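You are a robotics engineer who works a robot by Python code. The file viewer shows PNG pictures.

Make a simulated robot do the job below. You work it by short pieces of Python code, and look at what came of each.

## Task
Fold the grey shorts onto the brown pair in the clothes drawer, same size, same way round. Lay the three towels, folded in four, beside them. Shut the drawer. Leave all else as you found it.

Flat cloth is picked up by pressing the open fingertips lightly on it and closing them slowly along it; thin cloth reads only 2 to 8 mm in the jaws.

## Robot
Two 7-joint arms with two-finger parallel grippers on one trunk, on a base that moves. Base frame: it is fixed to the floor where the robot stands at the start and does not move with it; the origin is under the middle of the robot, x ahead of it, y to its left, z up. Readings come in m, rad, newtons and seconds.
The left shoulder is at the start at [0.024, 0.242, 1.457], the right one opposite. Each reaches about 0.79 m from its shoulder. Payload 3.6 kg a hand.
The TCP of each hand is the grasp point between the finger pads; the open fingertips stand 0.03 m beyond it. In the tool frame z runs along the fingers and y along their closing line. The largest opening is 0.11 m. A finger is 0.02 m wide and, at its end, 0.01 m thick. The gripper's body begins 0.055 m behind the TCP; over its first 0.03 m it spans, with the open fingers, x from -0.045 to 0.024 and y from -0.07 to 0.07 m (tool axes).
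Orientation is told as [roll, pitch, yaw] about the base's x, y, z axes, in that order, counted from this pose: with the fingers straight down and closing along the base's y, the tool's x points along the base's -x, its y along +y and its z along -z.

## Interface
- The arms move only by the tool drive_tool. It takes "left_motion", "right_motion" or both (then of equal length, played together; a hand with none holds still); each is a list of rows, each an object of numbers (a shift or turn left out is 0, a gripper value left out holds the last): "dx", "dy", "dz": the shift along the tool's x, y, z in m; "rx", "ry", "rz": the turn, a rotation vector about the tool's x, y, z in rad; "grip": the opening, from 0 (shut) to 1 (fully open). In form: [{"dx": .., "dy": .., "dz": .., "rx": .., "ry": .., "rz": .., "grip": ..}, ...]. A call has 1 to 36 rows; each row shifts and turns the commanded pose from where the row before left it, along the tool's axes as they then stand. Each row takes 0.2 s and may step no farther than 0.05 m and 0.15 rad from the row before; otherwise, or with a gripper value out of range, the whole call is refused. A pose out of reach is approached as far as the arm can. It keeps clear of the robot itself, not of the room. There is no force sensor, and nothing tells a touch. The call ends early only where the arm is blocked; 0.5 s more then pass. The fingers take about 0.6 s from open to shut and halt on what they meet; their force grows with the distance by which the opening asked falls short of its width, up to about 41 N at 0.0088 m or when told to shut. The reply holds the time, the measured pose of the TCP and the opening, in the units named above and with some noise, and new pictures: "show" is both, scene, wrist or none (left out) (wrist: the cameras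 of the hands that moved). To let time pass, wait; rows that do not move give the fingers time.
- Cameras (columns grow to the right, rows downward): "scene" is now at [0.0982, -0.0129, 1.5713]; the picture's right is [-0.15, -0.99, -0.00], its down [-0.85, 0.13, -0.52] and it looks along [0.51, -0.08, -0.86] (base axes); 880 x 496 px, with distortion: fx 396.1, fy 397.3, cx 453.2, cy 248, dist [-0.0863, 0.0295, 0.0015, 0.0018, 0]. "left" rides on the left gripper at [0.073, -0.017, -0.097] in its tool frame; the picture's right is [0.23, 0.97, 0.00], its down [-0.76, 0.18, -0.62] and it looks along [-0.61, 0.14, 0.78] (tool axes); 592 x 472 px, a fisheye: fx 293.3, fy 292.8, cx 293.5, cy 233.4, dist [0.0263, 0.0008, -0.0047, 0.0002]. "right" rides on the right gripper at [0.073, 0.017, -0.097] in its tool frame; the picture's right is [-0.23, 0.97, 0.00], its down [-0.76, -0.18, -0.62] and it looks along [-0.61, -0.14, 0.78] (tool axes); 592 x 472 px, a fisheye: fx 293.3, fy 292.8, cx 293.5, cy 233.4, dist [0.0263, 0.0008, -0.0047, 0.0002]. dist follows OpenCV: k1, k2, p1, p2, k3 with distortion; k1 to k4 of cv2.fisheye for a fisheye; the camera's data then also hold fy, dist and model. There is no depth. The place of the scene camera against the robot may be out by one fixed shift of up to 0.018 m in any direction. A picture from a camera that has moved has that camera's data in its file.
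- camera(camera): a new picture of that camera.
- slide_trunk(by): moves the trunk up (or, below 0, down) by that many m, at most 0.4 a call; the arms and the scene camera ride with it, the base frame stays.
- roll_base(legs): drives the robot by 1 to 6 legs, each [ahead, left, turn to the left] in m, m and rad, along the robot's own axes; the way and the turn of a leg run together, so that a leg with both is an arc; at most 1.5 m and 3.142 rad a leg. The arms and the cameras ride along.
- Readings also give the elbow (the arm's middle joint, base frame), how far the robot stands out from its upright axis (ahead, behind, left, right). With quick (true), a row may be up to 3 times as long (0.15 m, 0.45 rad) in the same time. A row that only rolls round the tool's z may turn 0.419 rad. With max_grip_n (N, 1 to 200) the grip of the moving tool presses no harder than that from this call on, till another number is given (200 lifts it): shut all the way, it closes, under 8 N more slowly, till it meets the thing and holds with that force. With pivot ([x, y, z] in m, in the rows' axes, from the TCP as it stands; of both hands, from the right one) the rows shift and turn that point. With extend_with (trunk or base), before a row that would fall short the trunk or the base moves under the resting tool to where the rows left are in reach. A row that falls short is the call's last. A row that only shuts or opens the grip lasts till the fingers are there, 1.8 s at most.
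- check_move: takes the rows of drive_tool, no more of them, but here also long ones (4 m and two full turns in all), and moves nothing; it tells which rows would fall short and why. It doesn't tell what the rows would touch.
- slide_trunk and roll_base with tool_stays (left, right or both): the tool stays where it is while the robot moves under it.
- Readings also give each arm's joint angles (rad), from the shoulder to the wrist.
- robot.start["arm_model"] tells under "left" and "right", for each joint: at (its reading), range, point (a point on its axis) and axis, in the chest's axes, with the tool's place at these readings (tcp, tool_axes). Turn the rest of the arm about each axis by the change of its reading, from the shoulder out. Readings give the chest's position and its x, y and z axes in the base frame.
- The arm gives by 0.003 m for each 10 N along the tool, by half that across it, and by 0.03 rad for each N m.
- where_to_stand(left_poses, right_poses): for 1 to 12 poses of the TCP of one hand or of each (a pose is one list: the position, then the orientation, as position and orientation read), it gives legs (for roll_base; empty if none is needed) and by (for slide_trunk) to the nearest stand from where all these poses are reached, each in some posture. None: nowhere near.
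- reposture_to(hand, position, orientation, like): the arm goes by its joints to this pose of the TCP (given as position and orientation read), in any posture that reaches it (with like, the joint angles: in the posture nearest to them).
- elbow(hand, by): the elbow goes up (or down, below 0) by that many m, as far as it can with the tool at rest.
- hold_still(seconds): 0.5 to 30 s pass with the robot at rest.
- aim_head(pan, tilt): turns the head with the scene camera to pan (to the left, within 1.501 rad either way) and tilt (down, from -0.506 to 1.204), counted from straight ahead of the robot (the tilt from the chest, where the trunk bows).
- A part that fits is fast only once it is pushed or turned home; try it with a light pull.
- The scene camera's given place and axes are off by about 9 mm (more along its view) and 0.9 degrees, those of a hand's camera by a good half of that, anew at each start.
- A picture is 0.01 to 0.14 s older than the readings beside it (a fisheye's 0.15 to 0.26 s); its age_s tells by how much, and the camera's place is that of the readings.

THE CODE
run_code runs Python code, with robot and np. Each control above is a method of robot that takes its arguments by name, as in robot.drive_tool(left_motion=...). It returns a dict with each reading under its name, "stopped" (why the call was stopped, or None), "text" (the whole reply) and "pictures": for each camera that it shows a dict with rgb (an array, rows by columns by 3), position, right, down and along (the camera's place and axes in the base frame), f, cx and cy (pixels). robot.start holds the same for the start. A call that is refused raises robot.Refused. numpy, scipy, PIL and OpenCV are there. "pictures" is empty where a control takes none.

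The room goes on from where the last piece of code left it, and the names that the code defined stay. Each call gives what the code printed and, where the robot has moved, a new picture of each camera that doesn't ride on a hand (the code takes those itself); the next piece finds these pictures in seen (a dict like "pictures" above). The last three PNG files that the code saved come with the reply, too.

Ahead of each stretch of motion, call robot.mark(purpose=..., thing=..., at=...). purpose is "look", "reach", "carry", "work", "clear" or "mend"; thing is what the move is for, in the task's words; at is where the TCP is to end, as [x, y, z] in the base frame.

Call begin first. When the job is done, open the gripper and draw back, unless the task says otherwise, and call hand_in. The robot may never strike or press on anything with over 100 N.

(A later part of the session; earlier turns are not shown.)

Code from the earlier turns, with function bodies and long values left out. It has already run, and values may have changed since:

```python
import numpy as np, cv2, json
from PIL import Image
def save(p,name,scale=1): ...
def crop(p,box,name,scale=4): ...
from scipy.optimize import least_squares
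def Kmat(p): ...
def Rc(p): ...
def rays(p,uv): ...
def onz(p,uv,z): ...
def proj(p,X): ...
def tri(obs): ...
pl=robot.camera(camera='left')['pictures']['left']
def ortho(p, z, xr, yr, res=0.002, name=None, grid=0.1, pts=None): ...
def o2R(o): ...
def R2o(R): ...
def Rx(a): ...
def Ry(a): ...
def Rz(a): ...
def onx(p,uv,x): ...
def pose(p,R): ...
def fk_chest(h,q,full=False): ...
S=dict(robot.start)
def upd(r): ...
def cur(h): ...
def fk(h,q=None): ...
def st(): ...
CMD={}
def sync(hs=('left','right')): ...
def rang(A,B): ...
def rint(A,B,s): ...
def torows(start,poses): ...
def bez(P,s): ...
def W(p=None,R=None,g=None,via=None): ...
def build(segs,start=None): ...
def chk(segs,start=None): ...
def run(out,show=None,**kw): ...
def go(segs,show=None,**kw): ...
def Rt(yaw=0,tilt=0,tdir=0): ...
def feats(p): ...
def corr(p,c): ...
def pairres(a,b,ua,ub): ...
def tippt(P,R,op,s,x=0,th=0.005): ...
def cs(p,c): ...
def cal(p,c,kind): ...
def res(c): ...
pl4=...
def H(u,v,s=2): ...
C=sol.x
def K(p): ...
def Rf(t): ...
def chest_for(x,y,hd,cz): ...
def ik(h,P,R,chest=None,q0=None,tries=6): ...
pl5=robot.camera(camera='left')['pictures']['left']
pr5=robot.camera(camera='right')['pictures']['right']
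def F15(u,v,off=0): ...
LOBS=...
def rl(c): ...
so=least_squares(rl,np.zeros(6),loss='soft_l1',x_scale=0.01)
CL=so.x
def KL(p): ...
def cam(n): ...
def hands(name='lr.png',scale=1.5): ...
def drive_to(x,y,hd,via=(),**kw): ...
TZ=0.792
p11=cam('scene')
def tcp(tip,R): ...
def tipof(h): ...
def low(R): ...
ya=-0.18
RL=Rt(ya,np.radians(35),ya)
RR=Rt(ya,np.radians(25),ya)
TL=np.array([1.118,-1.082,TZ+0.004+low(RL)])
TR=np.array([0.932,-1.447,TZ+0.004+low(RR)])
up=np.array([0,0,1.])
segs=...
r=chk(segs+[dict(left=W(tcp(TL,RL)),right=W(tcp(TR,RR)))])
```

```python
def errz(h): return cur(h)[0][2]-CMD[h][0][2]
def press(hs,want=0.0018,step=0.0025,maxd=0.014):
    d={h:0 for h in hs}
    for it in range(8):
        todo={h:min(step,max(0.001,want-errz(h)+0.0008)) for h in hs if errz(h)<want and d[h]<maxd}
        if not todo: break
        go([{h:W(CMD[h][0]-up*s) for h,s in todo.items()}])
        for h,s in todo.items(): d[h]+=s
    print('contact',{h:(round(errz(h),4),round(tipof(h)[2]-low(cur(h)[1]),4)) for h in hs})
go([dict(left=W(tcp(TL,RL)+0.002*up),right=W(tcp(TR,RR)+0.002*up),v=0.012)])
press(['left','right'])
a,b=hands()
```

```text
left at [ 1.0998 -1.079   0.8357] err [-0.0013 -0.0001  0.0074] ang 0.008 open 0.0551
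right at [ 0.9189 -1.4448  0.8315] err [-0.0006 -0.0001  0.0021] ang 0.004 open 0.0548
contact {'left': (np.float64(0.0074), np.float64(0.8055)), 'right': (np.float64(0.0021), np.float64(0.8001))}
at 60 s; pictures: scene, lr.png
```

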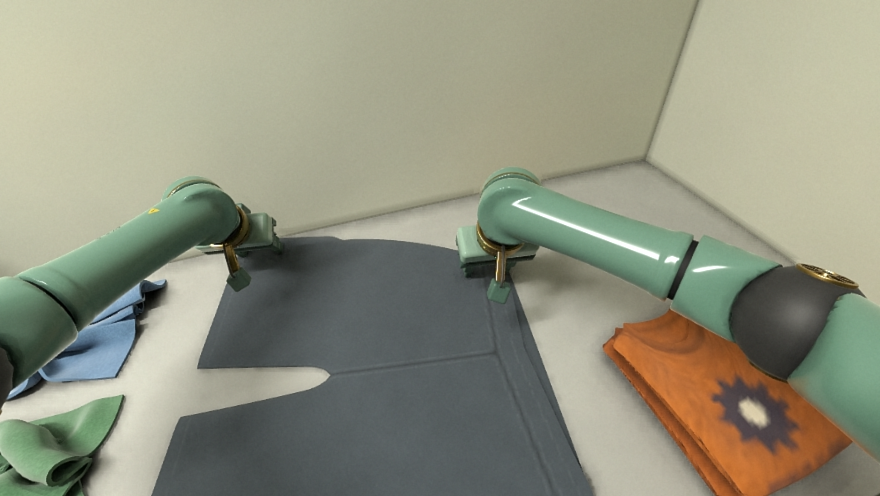

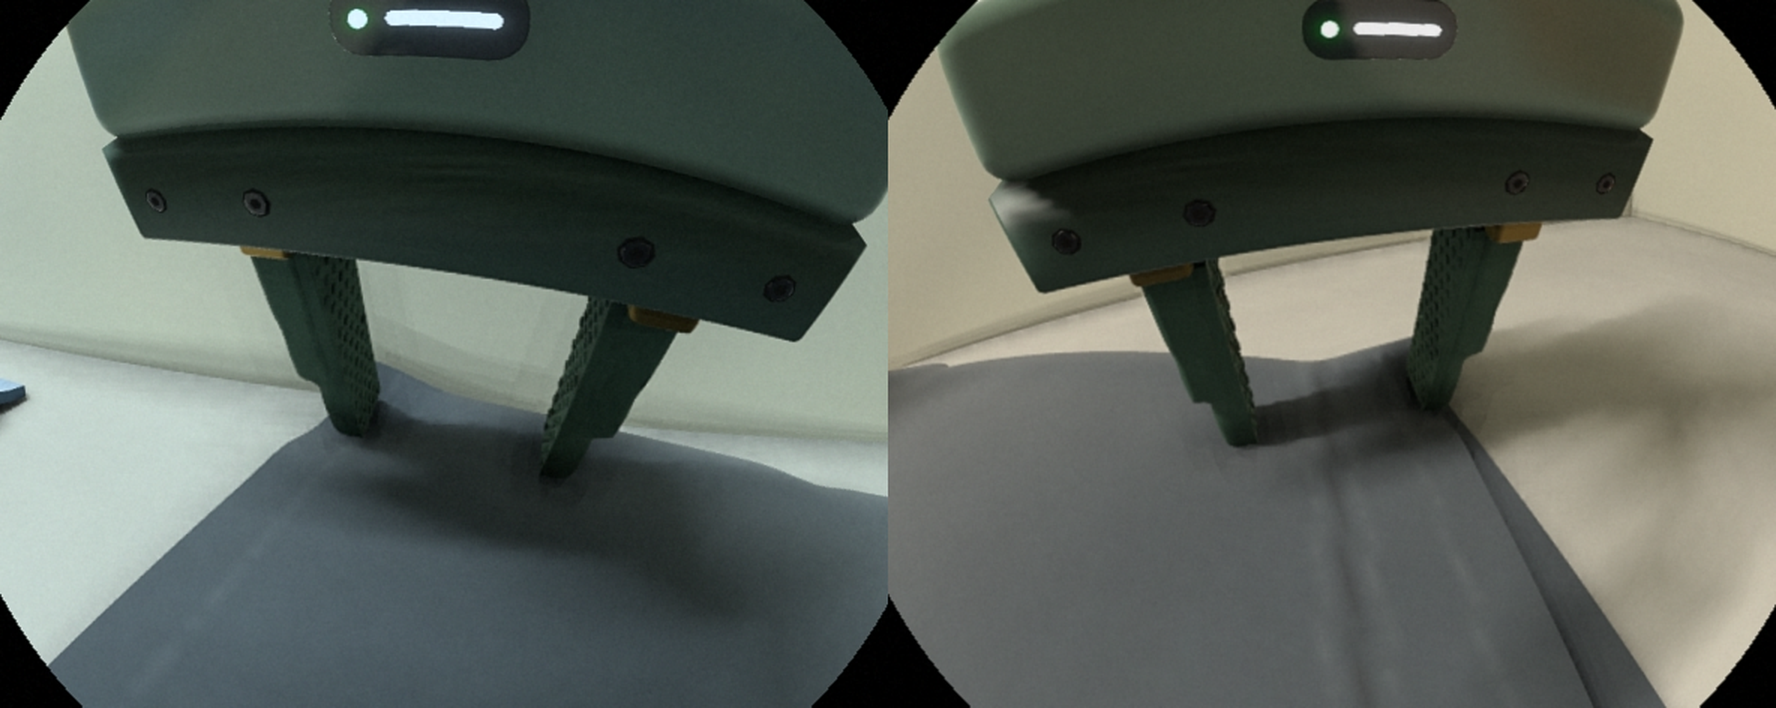

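```python
robot.mark(purpose="work",thing="grey shorts, far leg over near leg",at=[0.585,-0.985,0.85])
go([dict(left=W(CMD['left'][0]+0.005*up))])
go([dict(left=W(g=0.0),right=W(g=0.0),n=9),dict(left=W(),right=W(),n=2)])
a,b=hands()
```

```text
left at [ 1.1007 -1.0791  0.8362] err [-0.0004 -0.0002  0.0029] ang 0.003 open 0.0551
left at [ 1.1003 -1.0817  0.8363] err [-0.0008 -0.0028  0.003 ] ang 0.010 open 0.0033
right at [ 0.9203 -1.4421  0.8317] err [0.0008 0.0026 0.0023] ang 0.012 open 0.0104
at 64 s; pictures: scene, lr.png
```

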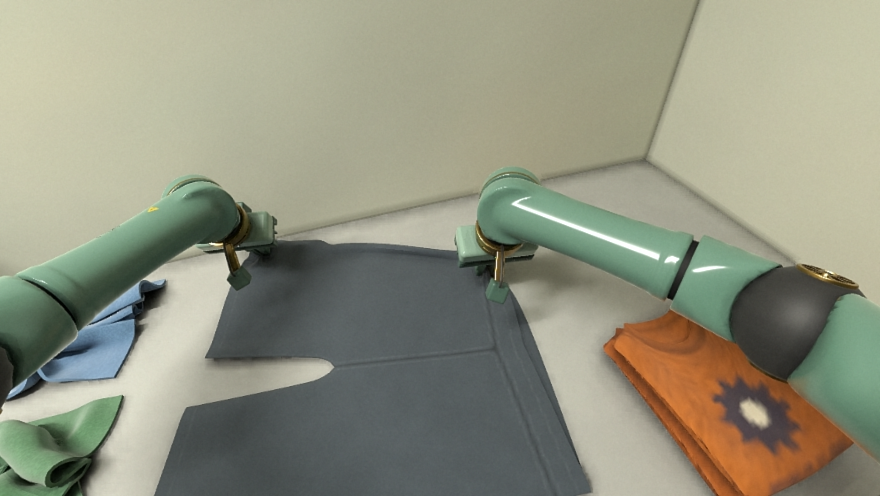

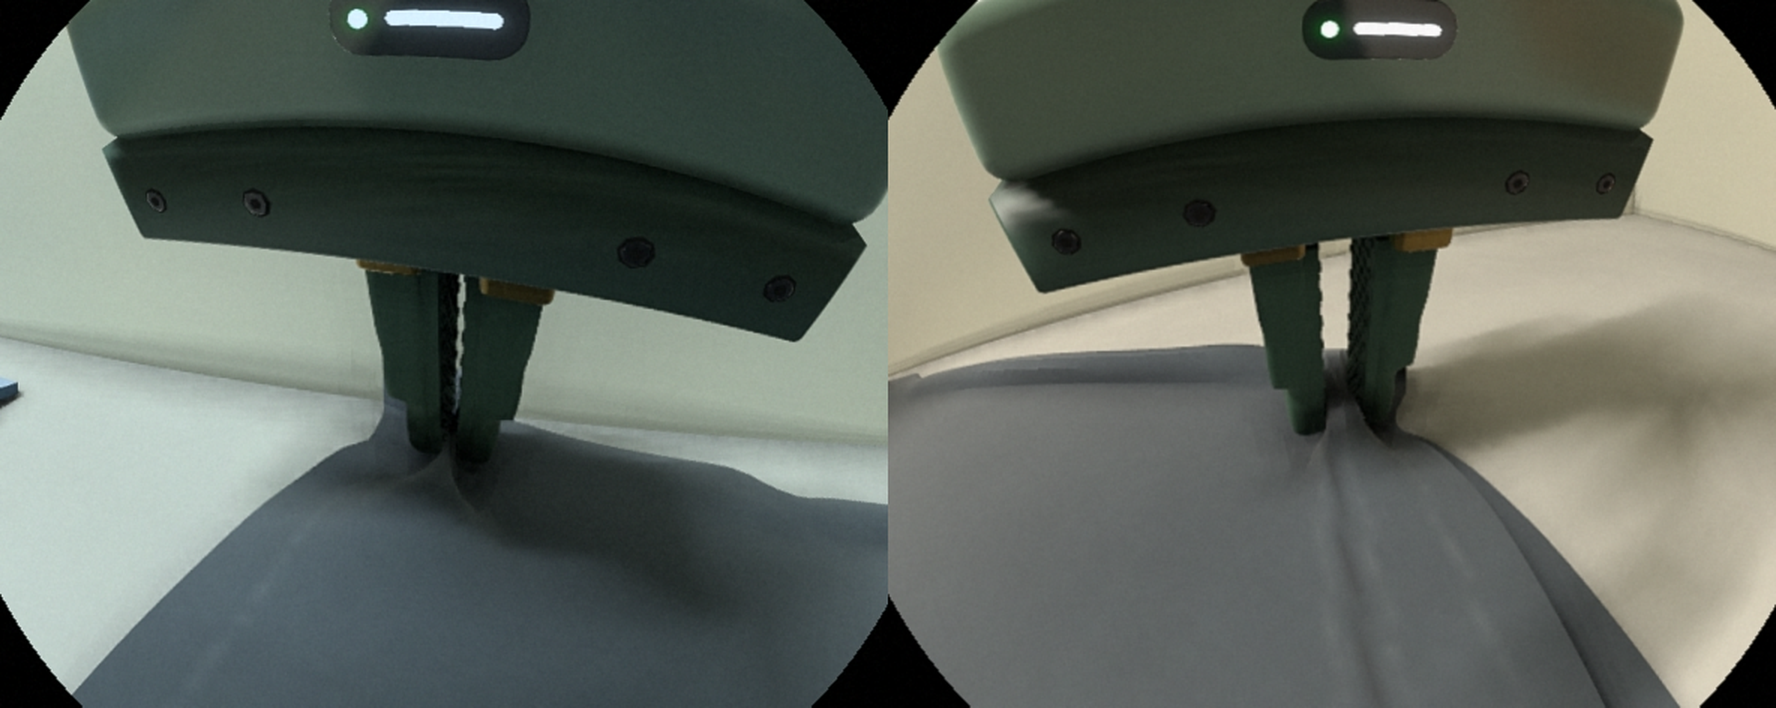

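```python
n_=np.array([0.983,-0.181,0]); u_=np.array([0.181,0.983,0])
TL0=TL-0.012*u_; TR0=TR+0.012*u_
dL,dR=0.276,0.160
def fp(T,d,s,hk=0.9): # s 0..2 along the fold, 1 = apex
    z=hk*d*(1-abs(1-s)); return T-n_*d*s+up*z
RL1=Rt(ya,np.radians(45),ya); RR1=Rt(ya,np.radians(40),ya)
segs=[dict(left=W(tcp(fp(TL0,dL,0.08)+0.005*up,RL),RL),right=W(tcp(fp(TR0,dR,0.08)+0.005*up,RR),RR),n=2),
      dict(left=W(tcp(fp(TL0,dL,0.85),RL1),RL1),right=W(tcp(fp(TR0,dR,0.85),RR1),RR1),v=0.028)]
r=chk(segs)
if 'every row' in r['text']:
    go(segs); r=upd(robot.aim_head(pan=0.1,tilt=0.85)); a,b=hands(); p12=cam('scene'); save(p12,'s.png',2); st()
```

```text
chk n=13: every row is in reach
left at [ 0.8637 -1.0491  1.0353] err [-0.0006 -0.0016  0.0012] ang 0.002 open 0.0033
right at [ 0.7818 -1.4083  0.9453] err [ 0.0003 -0.0012 -0.0003] ang 0.005 open 0.01
left [ 0.8636 -1.0484  1.035 ] [ 0.    -0.782 -0.178] open 0.0033 q [ 1.4   1.08 -1.11  2.34  1.42 -1.88  1.83] elb [ 0.68 -0.75  1.11]
right [ 0.7818 -1.4082  0.9452] [ 0.005 -0.698 -0.18 ] open 0.01 q [ 1.36  0.62 -1.35  2.13  1.22 -1.9   1.93] elb [ 0.53 -1.64  1.06]
t 69.4 base [0.3066, -1.1707, -0.251] chest [0.3709, -1.1867, 1.1551] [0.9512, -0.2519, -0.178] out [0.55, 0.31, 0.57, 0.47] trunk [-0.269, 0.494]
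at 69 s; pictures: scene, lr.png, s.png
```

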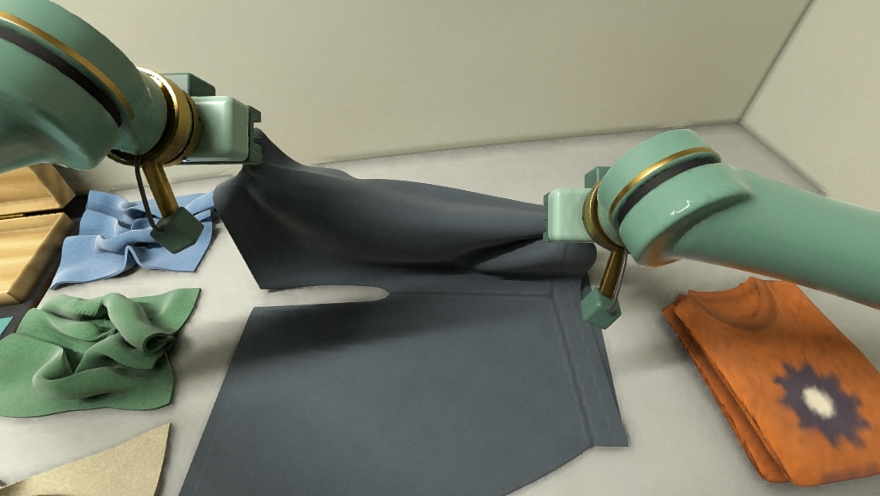

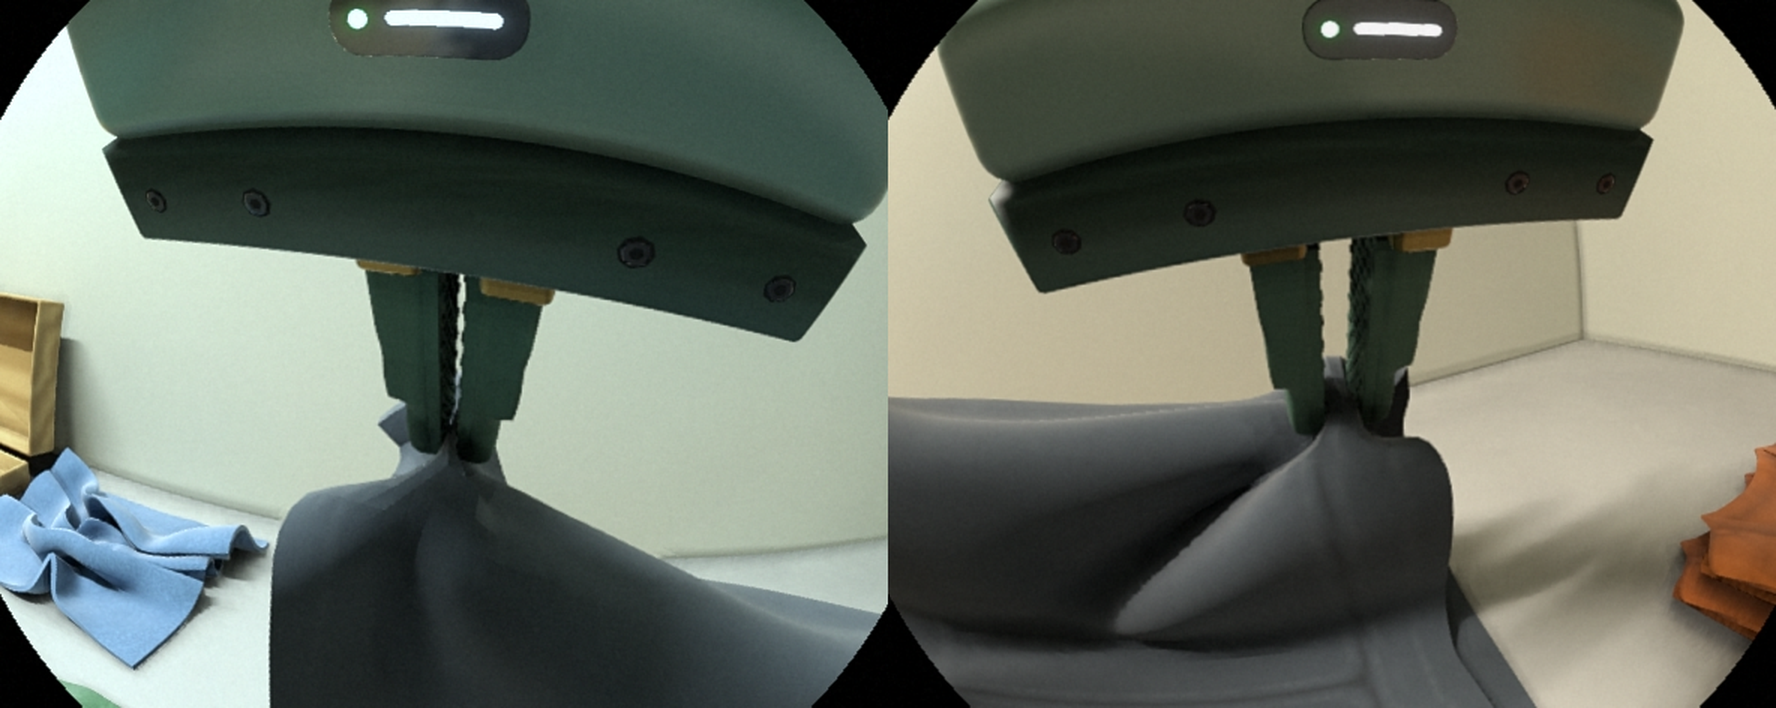

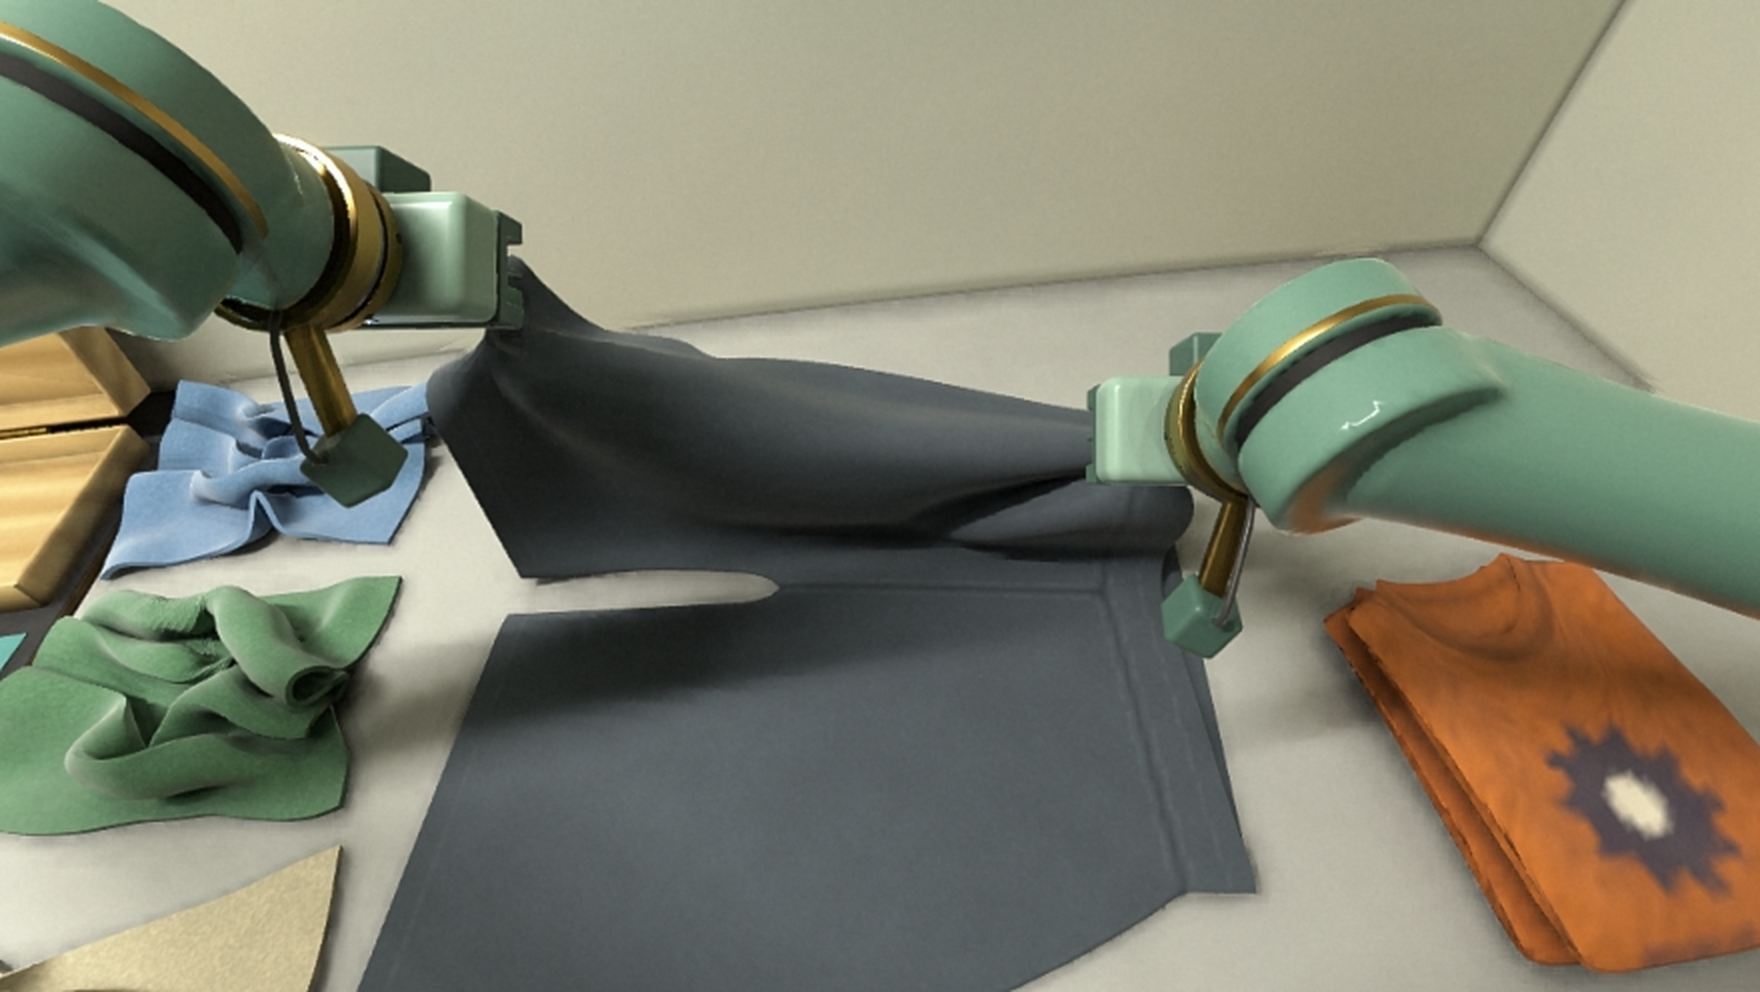

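```python
r=drive_to(0.085,-1.12,-0.2,tool_stays='both'); st()
p13=cam('scene'); save(p13,'s.png',2)
ortho(p13,0.798,(0.4,1.1),(-1.6,-0.8),0.0007,'o1.png',0.05);
```

```text
[] base [0.0864, -1.1172, -0.207]
left [ 0.8614 -1.0479  1.0345] [ 0.004 -0.787 -0.185] open 0.0033 q [ 1.53  0.49 -1.1   1.21  1.18 -1.43  1.09] elb [ 0.52 -0.83  1.1 ]
right [ 0.78   -1.4066  0.9456] [-0.002 -0.696 -0.178] open 0.01 q [ 1.48  0.31 -1.25  1.07  1.13 -1.32  1.14] elb [ 0.39 -1.5   1.08]
t 74.6 base [0.0864, -1.1172, -0.207] chest [0.1485, -1.1299, 1.1555] [0.9629, -0.2036, -0.1774] out [0.77, 0.3, 0.44, 0.39] trunk [-0.269, 0.494]
at 75 s; pictures: scene, s.png, o1.png
```

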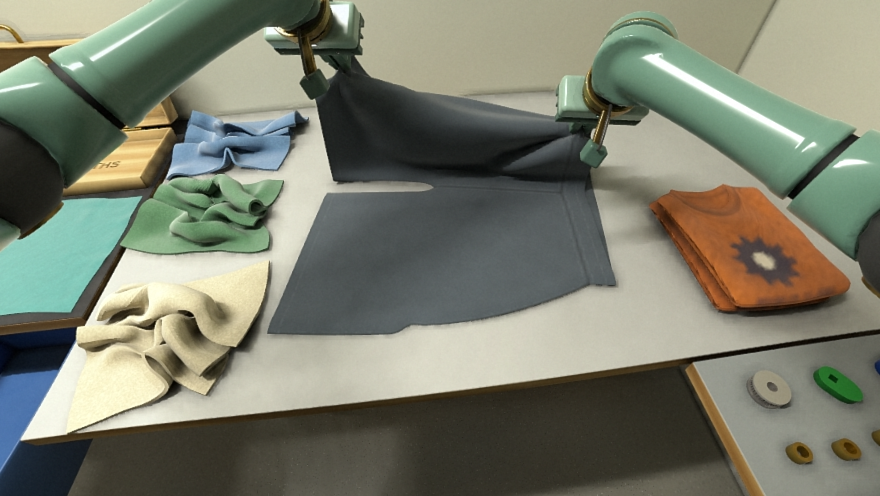

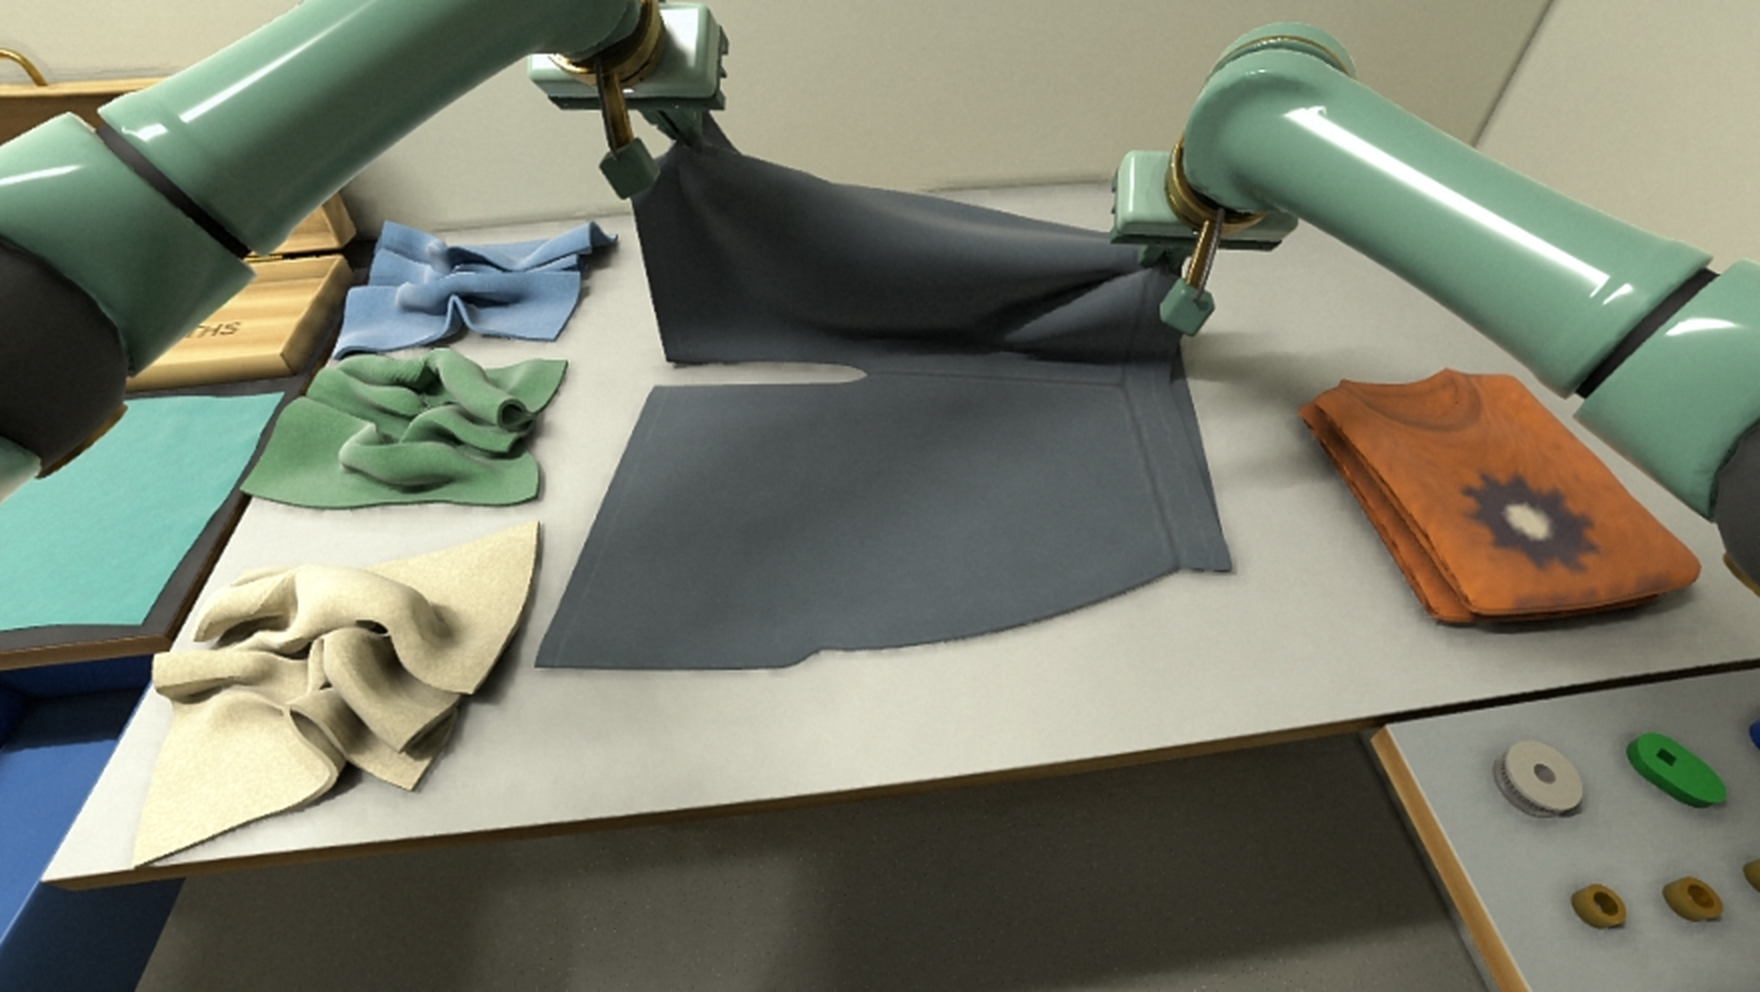

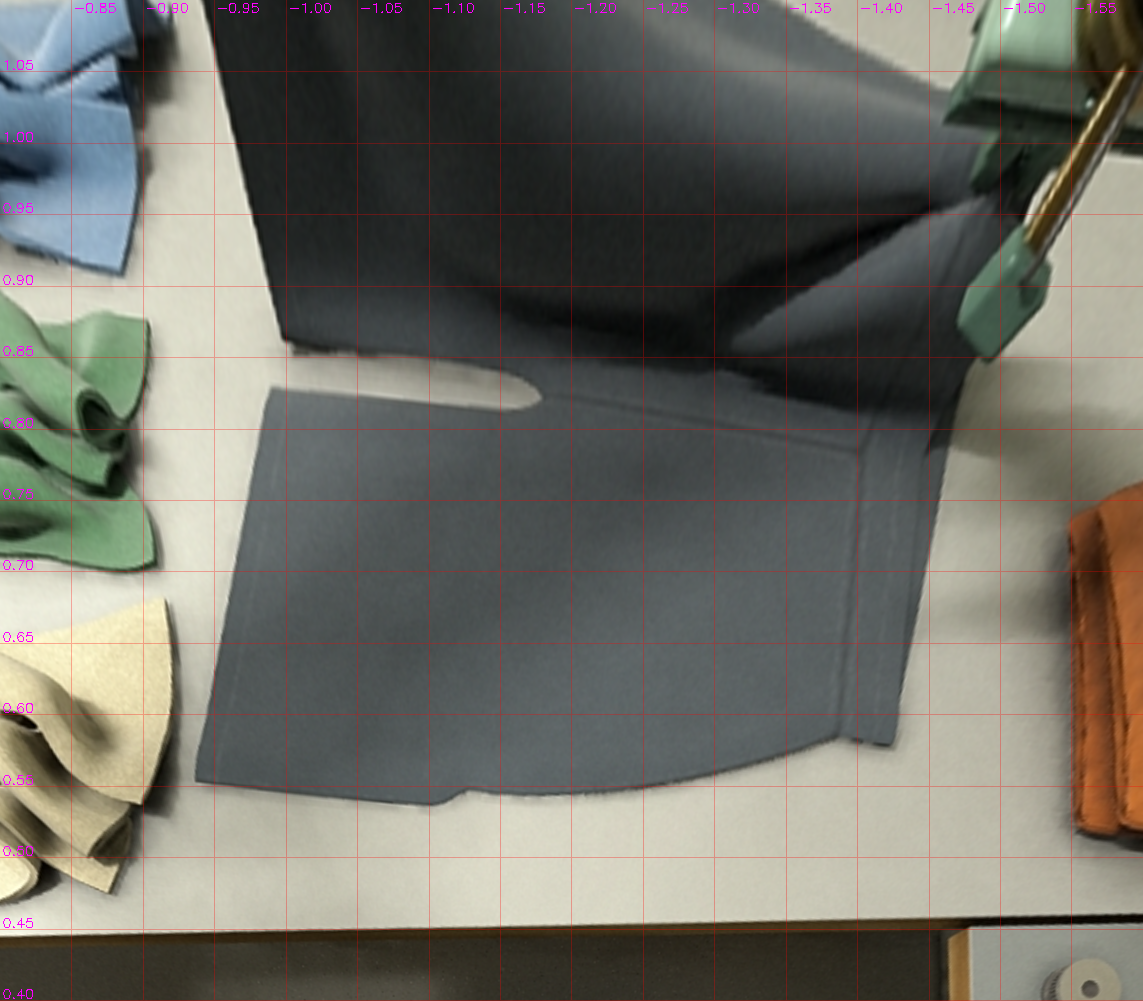

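```python
RL2=Rt(ya,np.radians(50),ya); RR2=RL2
EL=np.array([0.571,-0.988,TZ+0.035]); ER=np.array([0.611,-1.382,TZ+0.03])
aL=fp(TL0,dL,1.12)+0.05*up; aR=fp(TR0,dR,1.12)+0.03*up
segs=[dict(left=W(tcp(EL+0.012*up,RL2),RL2,via=[tcp(aL,RL2)]),right=W(tcp(ER+0.008*up,RR2),RR2,via=[tcp(aR,RR2)]),v=0.032)]
r=chk(segs)
if 'every row' in r['text']:
    go(segs); a,b=hands(); p14=cam('scene'); save(p14,'s.png',2); st()
    ortho(p14,0.805,(0.4,1.1),(-1.6,-0.8),0.0007,'o1.png',0.05);
```

```text
chk n=12: every row is in reach
left at [ 0.5471 -0.986   0.8579] err [-0.0013 -0.0021 -0.0004] ang 0.009 open 0.0033
right at [ 0.5875 -1.3765  0.849 ] err [-0.0009  0.0014 -0.0003] ang 0.009 open 0.0104
left [ 0.5471 -0.986   0.8579] [-0.011 -0.876 -0.175] open 0.0033 q [ 0.84  1.04 -1.37  2.44  0.47 -1.68  2.01] elb [ 0.38 -0.67  1.01]
right [ 0.5875 -1.3765  0.849 ] [ 0.007 -0.869 -0.178] open 0.0104 q [ 1.06  0.7  -1.37  2.    0.6  -1.53  1.8 ] elb [ 0.28 -1.59  1.  ]
t 78.9 base [0.0865, -1.1172, -0.207] chest [0.1487, -1.1301, 1.1557] [0.9629, -0.2036, -0.1773] out [0.58, 0.3, 0.56, 0.49] trunk [-0.269, 0.494]
at 79 s; pictures: scene, lr.png, s.png, o1.png
```

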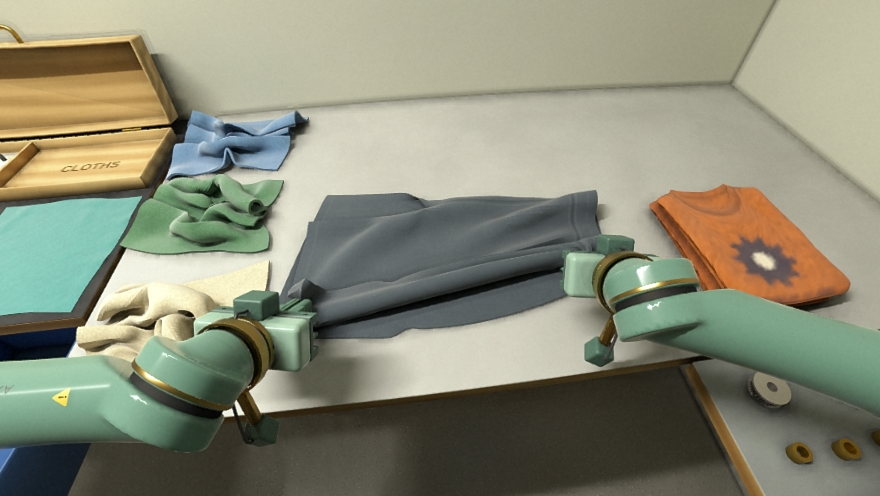

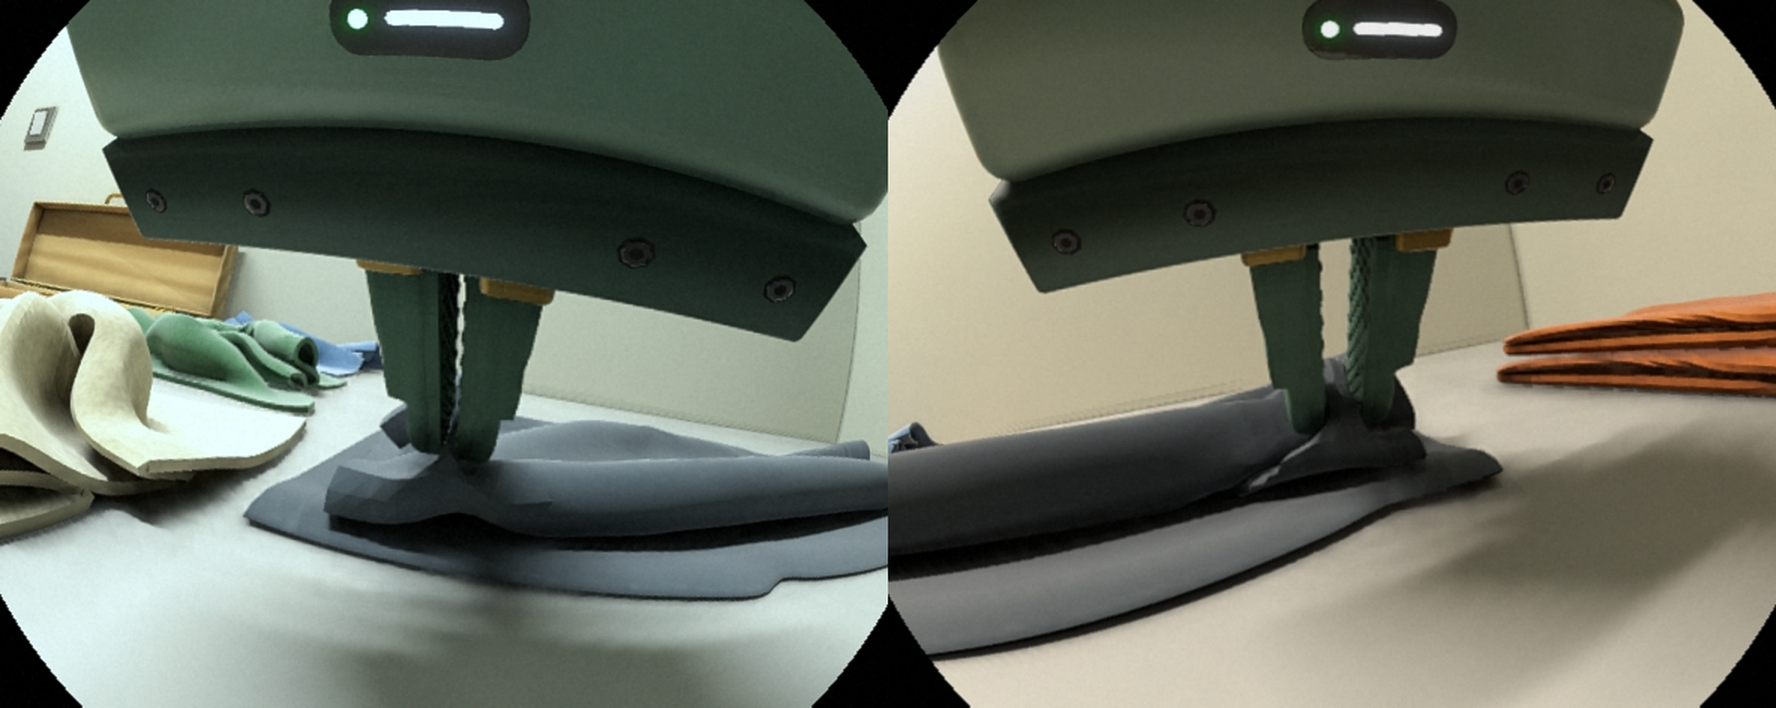

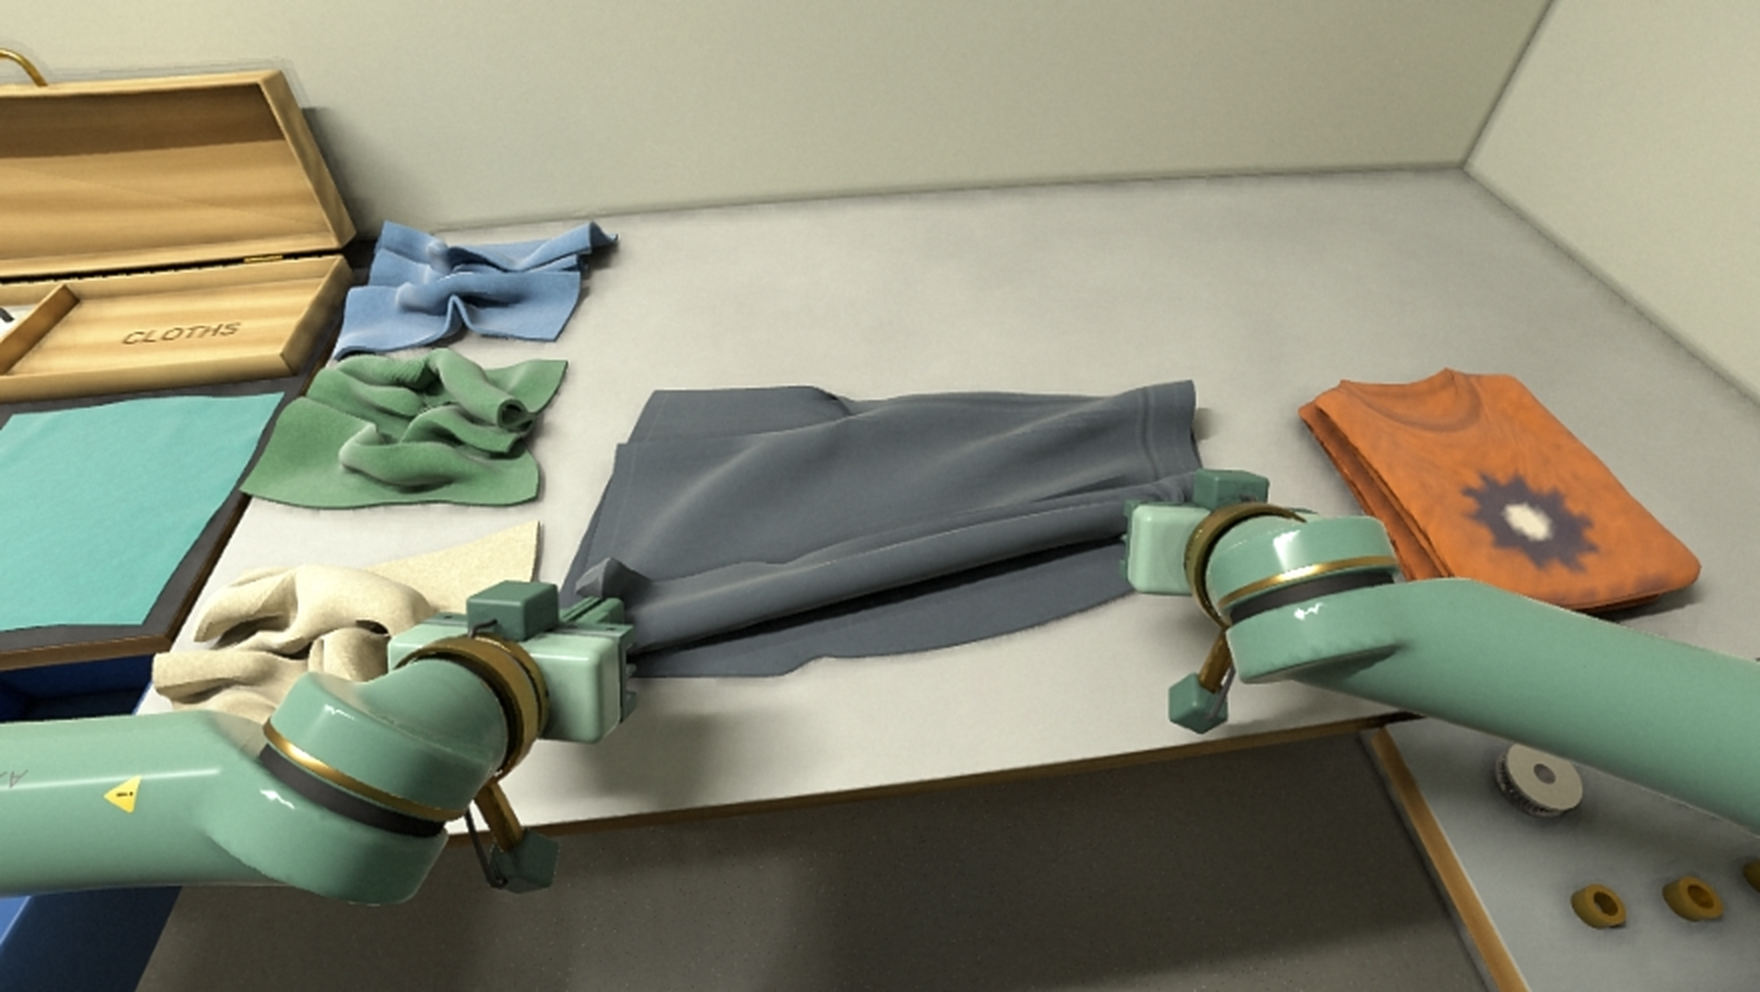

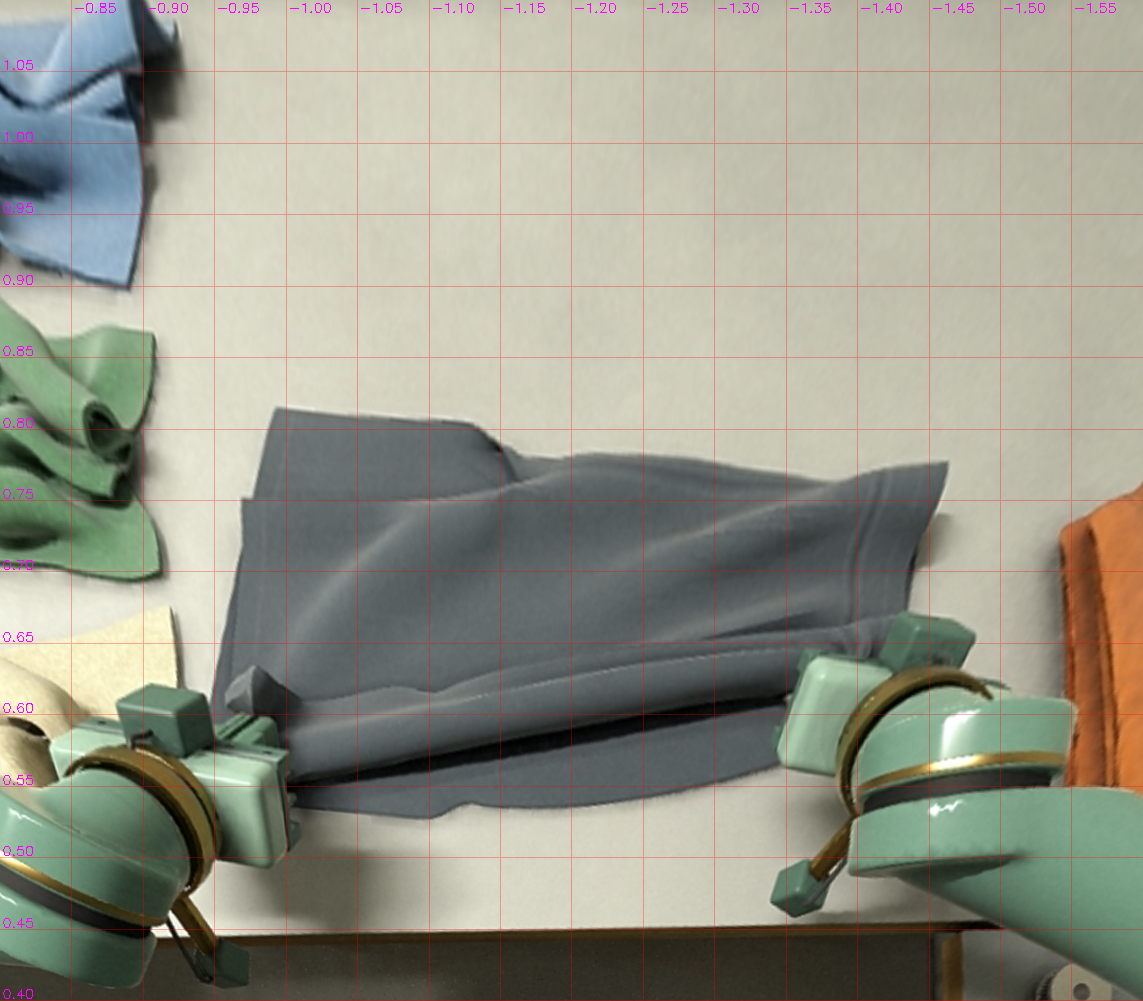

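```python
robot.mark(purpose="mend",thing="grey shorts, fold line",at=[0.60,-0.99,0.85])
ML=np.array([0.80,-1.028,TZ+0.175]); MR=np.array([0.745,-1.405,TZ+0.10])
EL2=EL+0.055*n_; ER2=ER+0.04*n_
segs=[dict(left=W(tcp(ML,RL2),via=[tcp([0.66,-1.003,TZ+0.16],RL2)]),right=W(tcp(MR,RR2),via=[tcp([0.67,-1.392,TZ+0.095],RR2)]),v=0.035)]
r=chk(segs)
if 'every row' in r['text']:
    go(segs); p14=cam('scene'); save(p14,'s.png',2)
    ortho(p14,0.798,(0.4,1.1),(-1.6,-0.8),0.0007,'o1.png',0.05);
```

```text
chk n=8: every row is in reach
left at [ 0.7772 -1.0243  0.9855] err [-0.0002 -0.0004 -0.0008] ang 0.001 open 0.0033
right at [ 0.7227 -1.4007  0.9113] err [0.0003 0.0002 0.    ] ang 0.003 open 0.01
at 81 s; pictures: scene, s.png, o1.png
```

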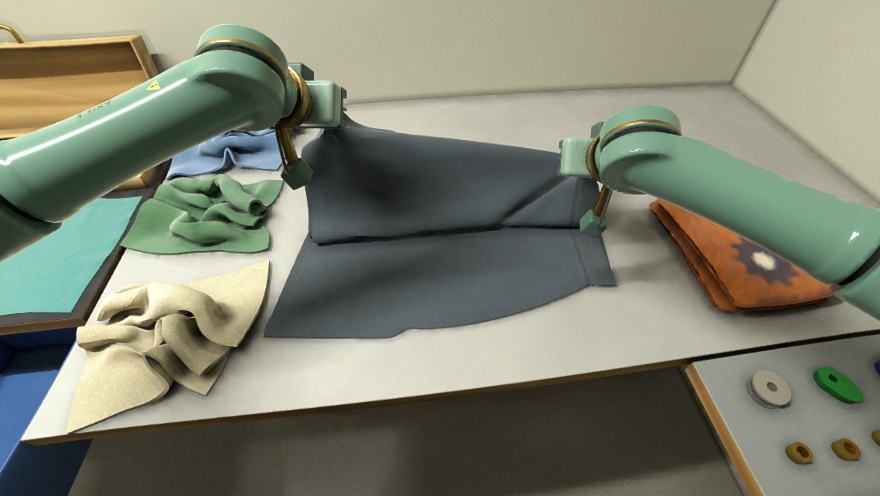

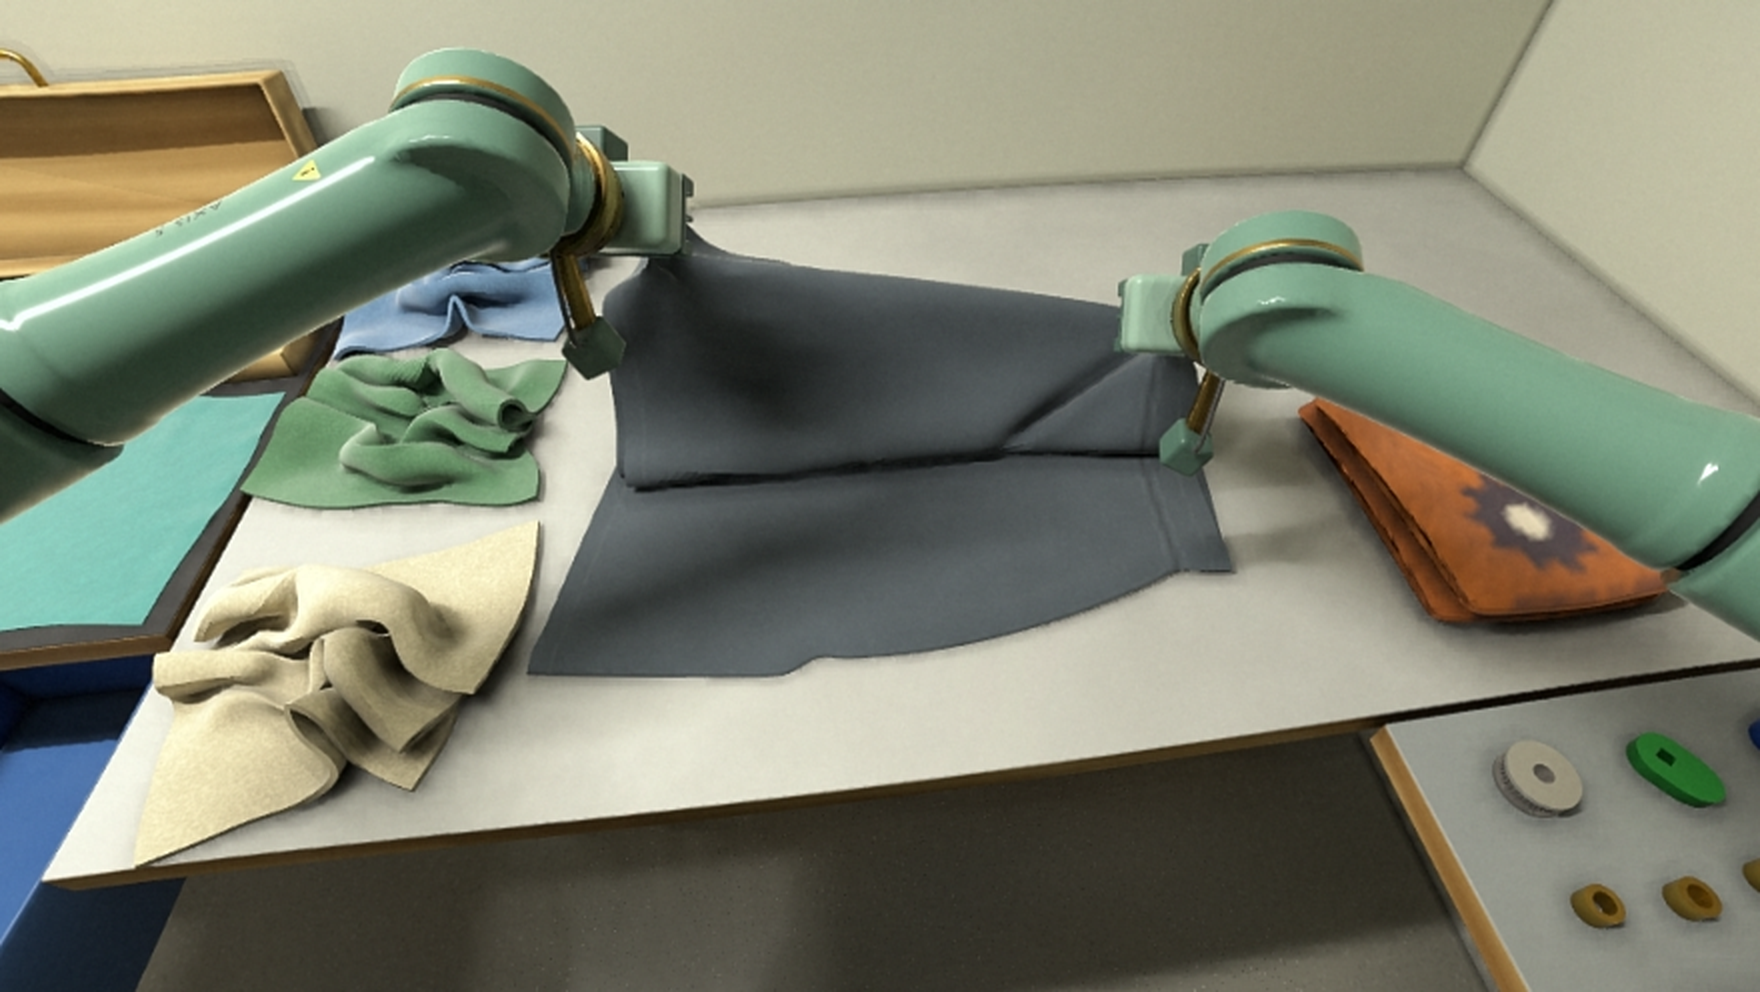

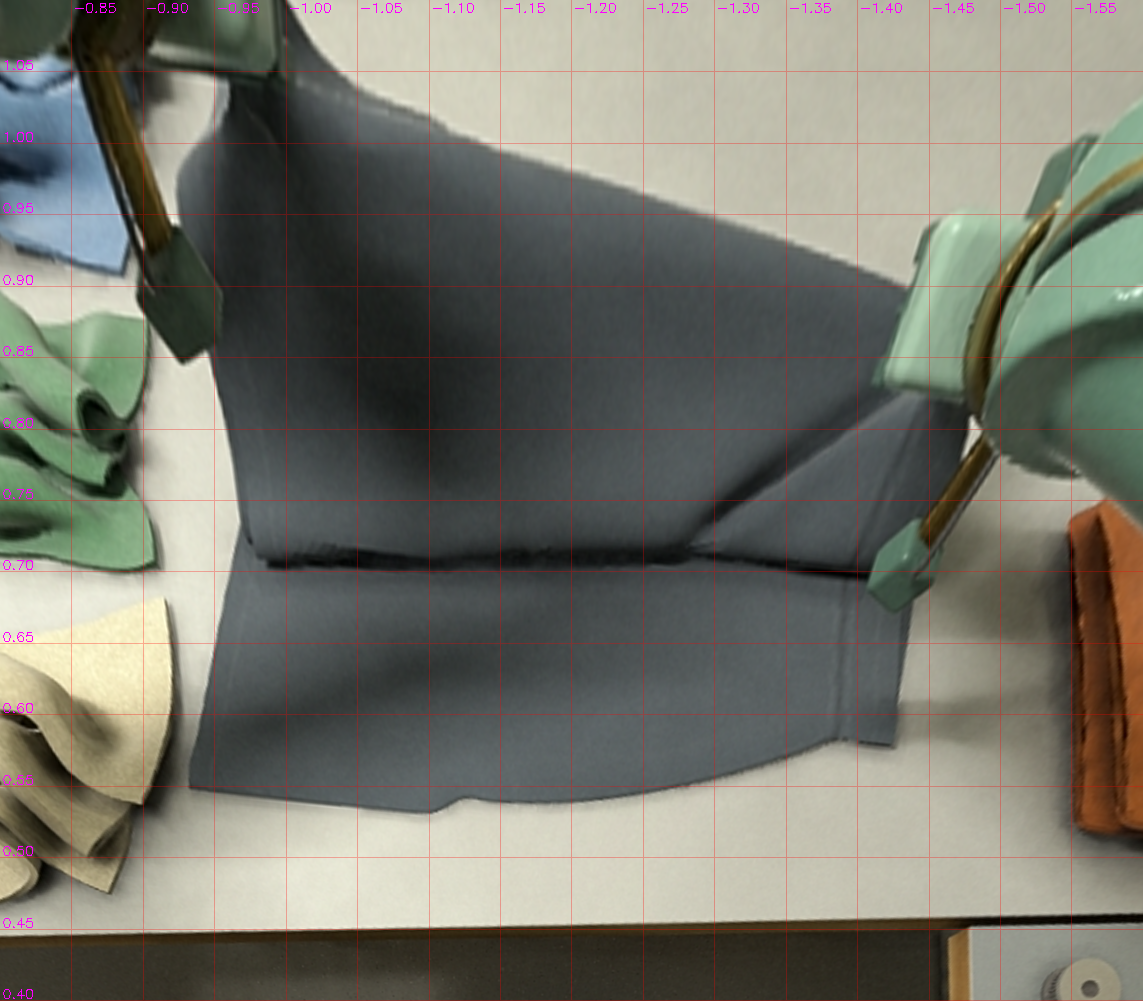

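```python
ML=np.array([0.895,-1.047,TZ+0.225]); MR=np.array([0.815,-1.413,TZ+0.135])
segs=[dict(left=W(tcp(ML,RL2)),right=W(tcp(MR,RR2)),v=0.03)]
r=chk(segs)
if 'every row' in r['text']:
    go(segs); p14=cam('scene'); save(p14,'s.png',2)
    ortho(p14,0.798,(0.4,1.1),(-1.6,-0.8),0.0007,'o1.png',0.05);
```

```text
chk n=4: every row is in reach
left at [ 0.8723 -1.0431  1.0352] err [-0.0001 -0.0002 -0.0011] ang 0.003 open 0.0033
right at [ 0.7926 -1.4087  0.9464] err [0.0002 0.0002 0.0001] ang 0.003 open 0.01
at 83 s; pictures: scene, s.png, o1.png
```

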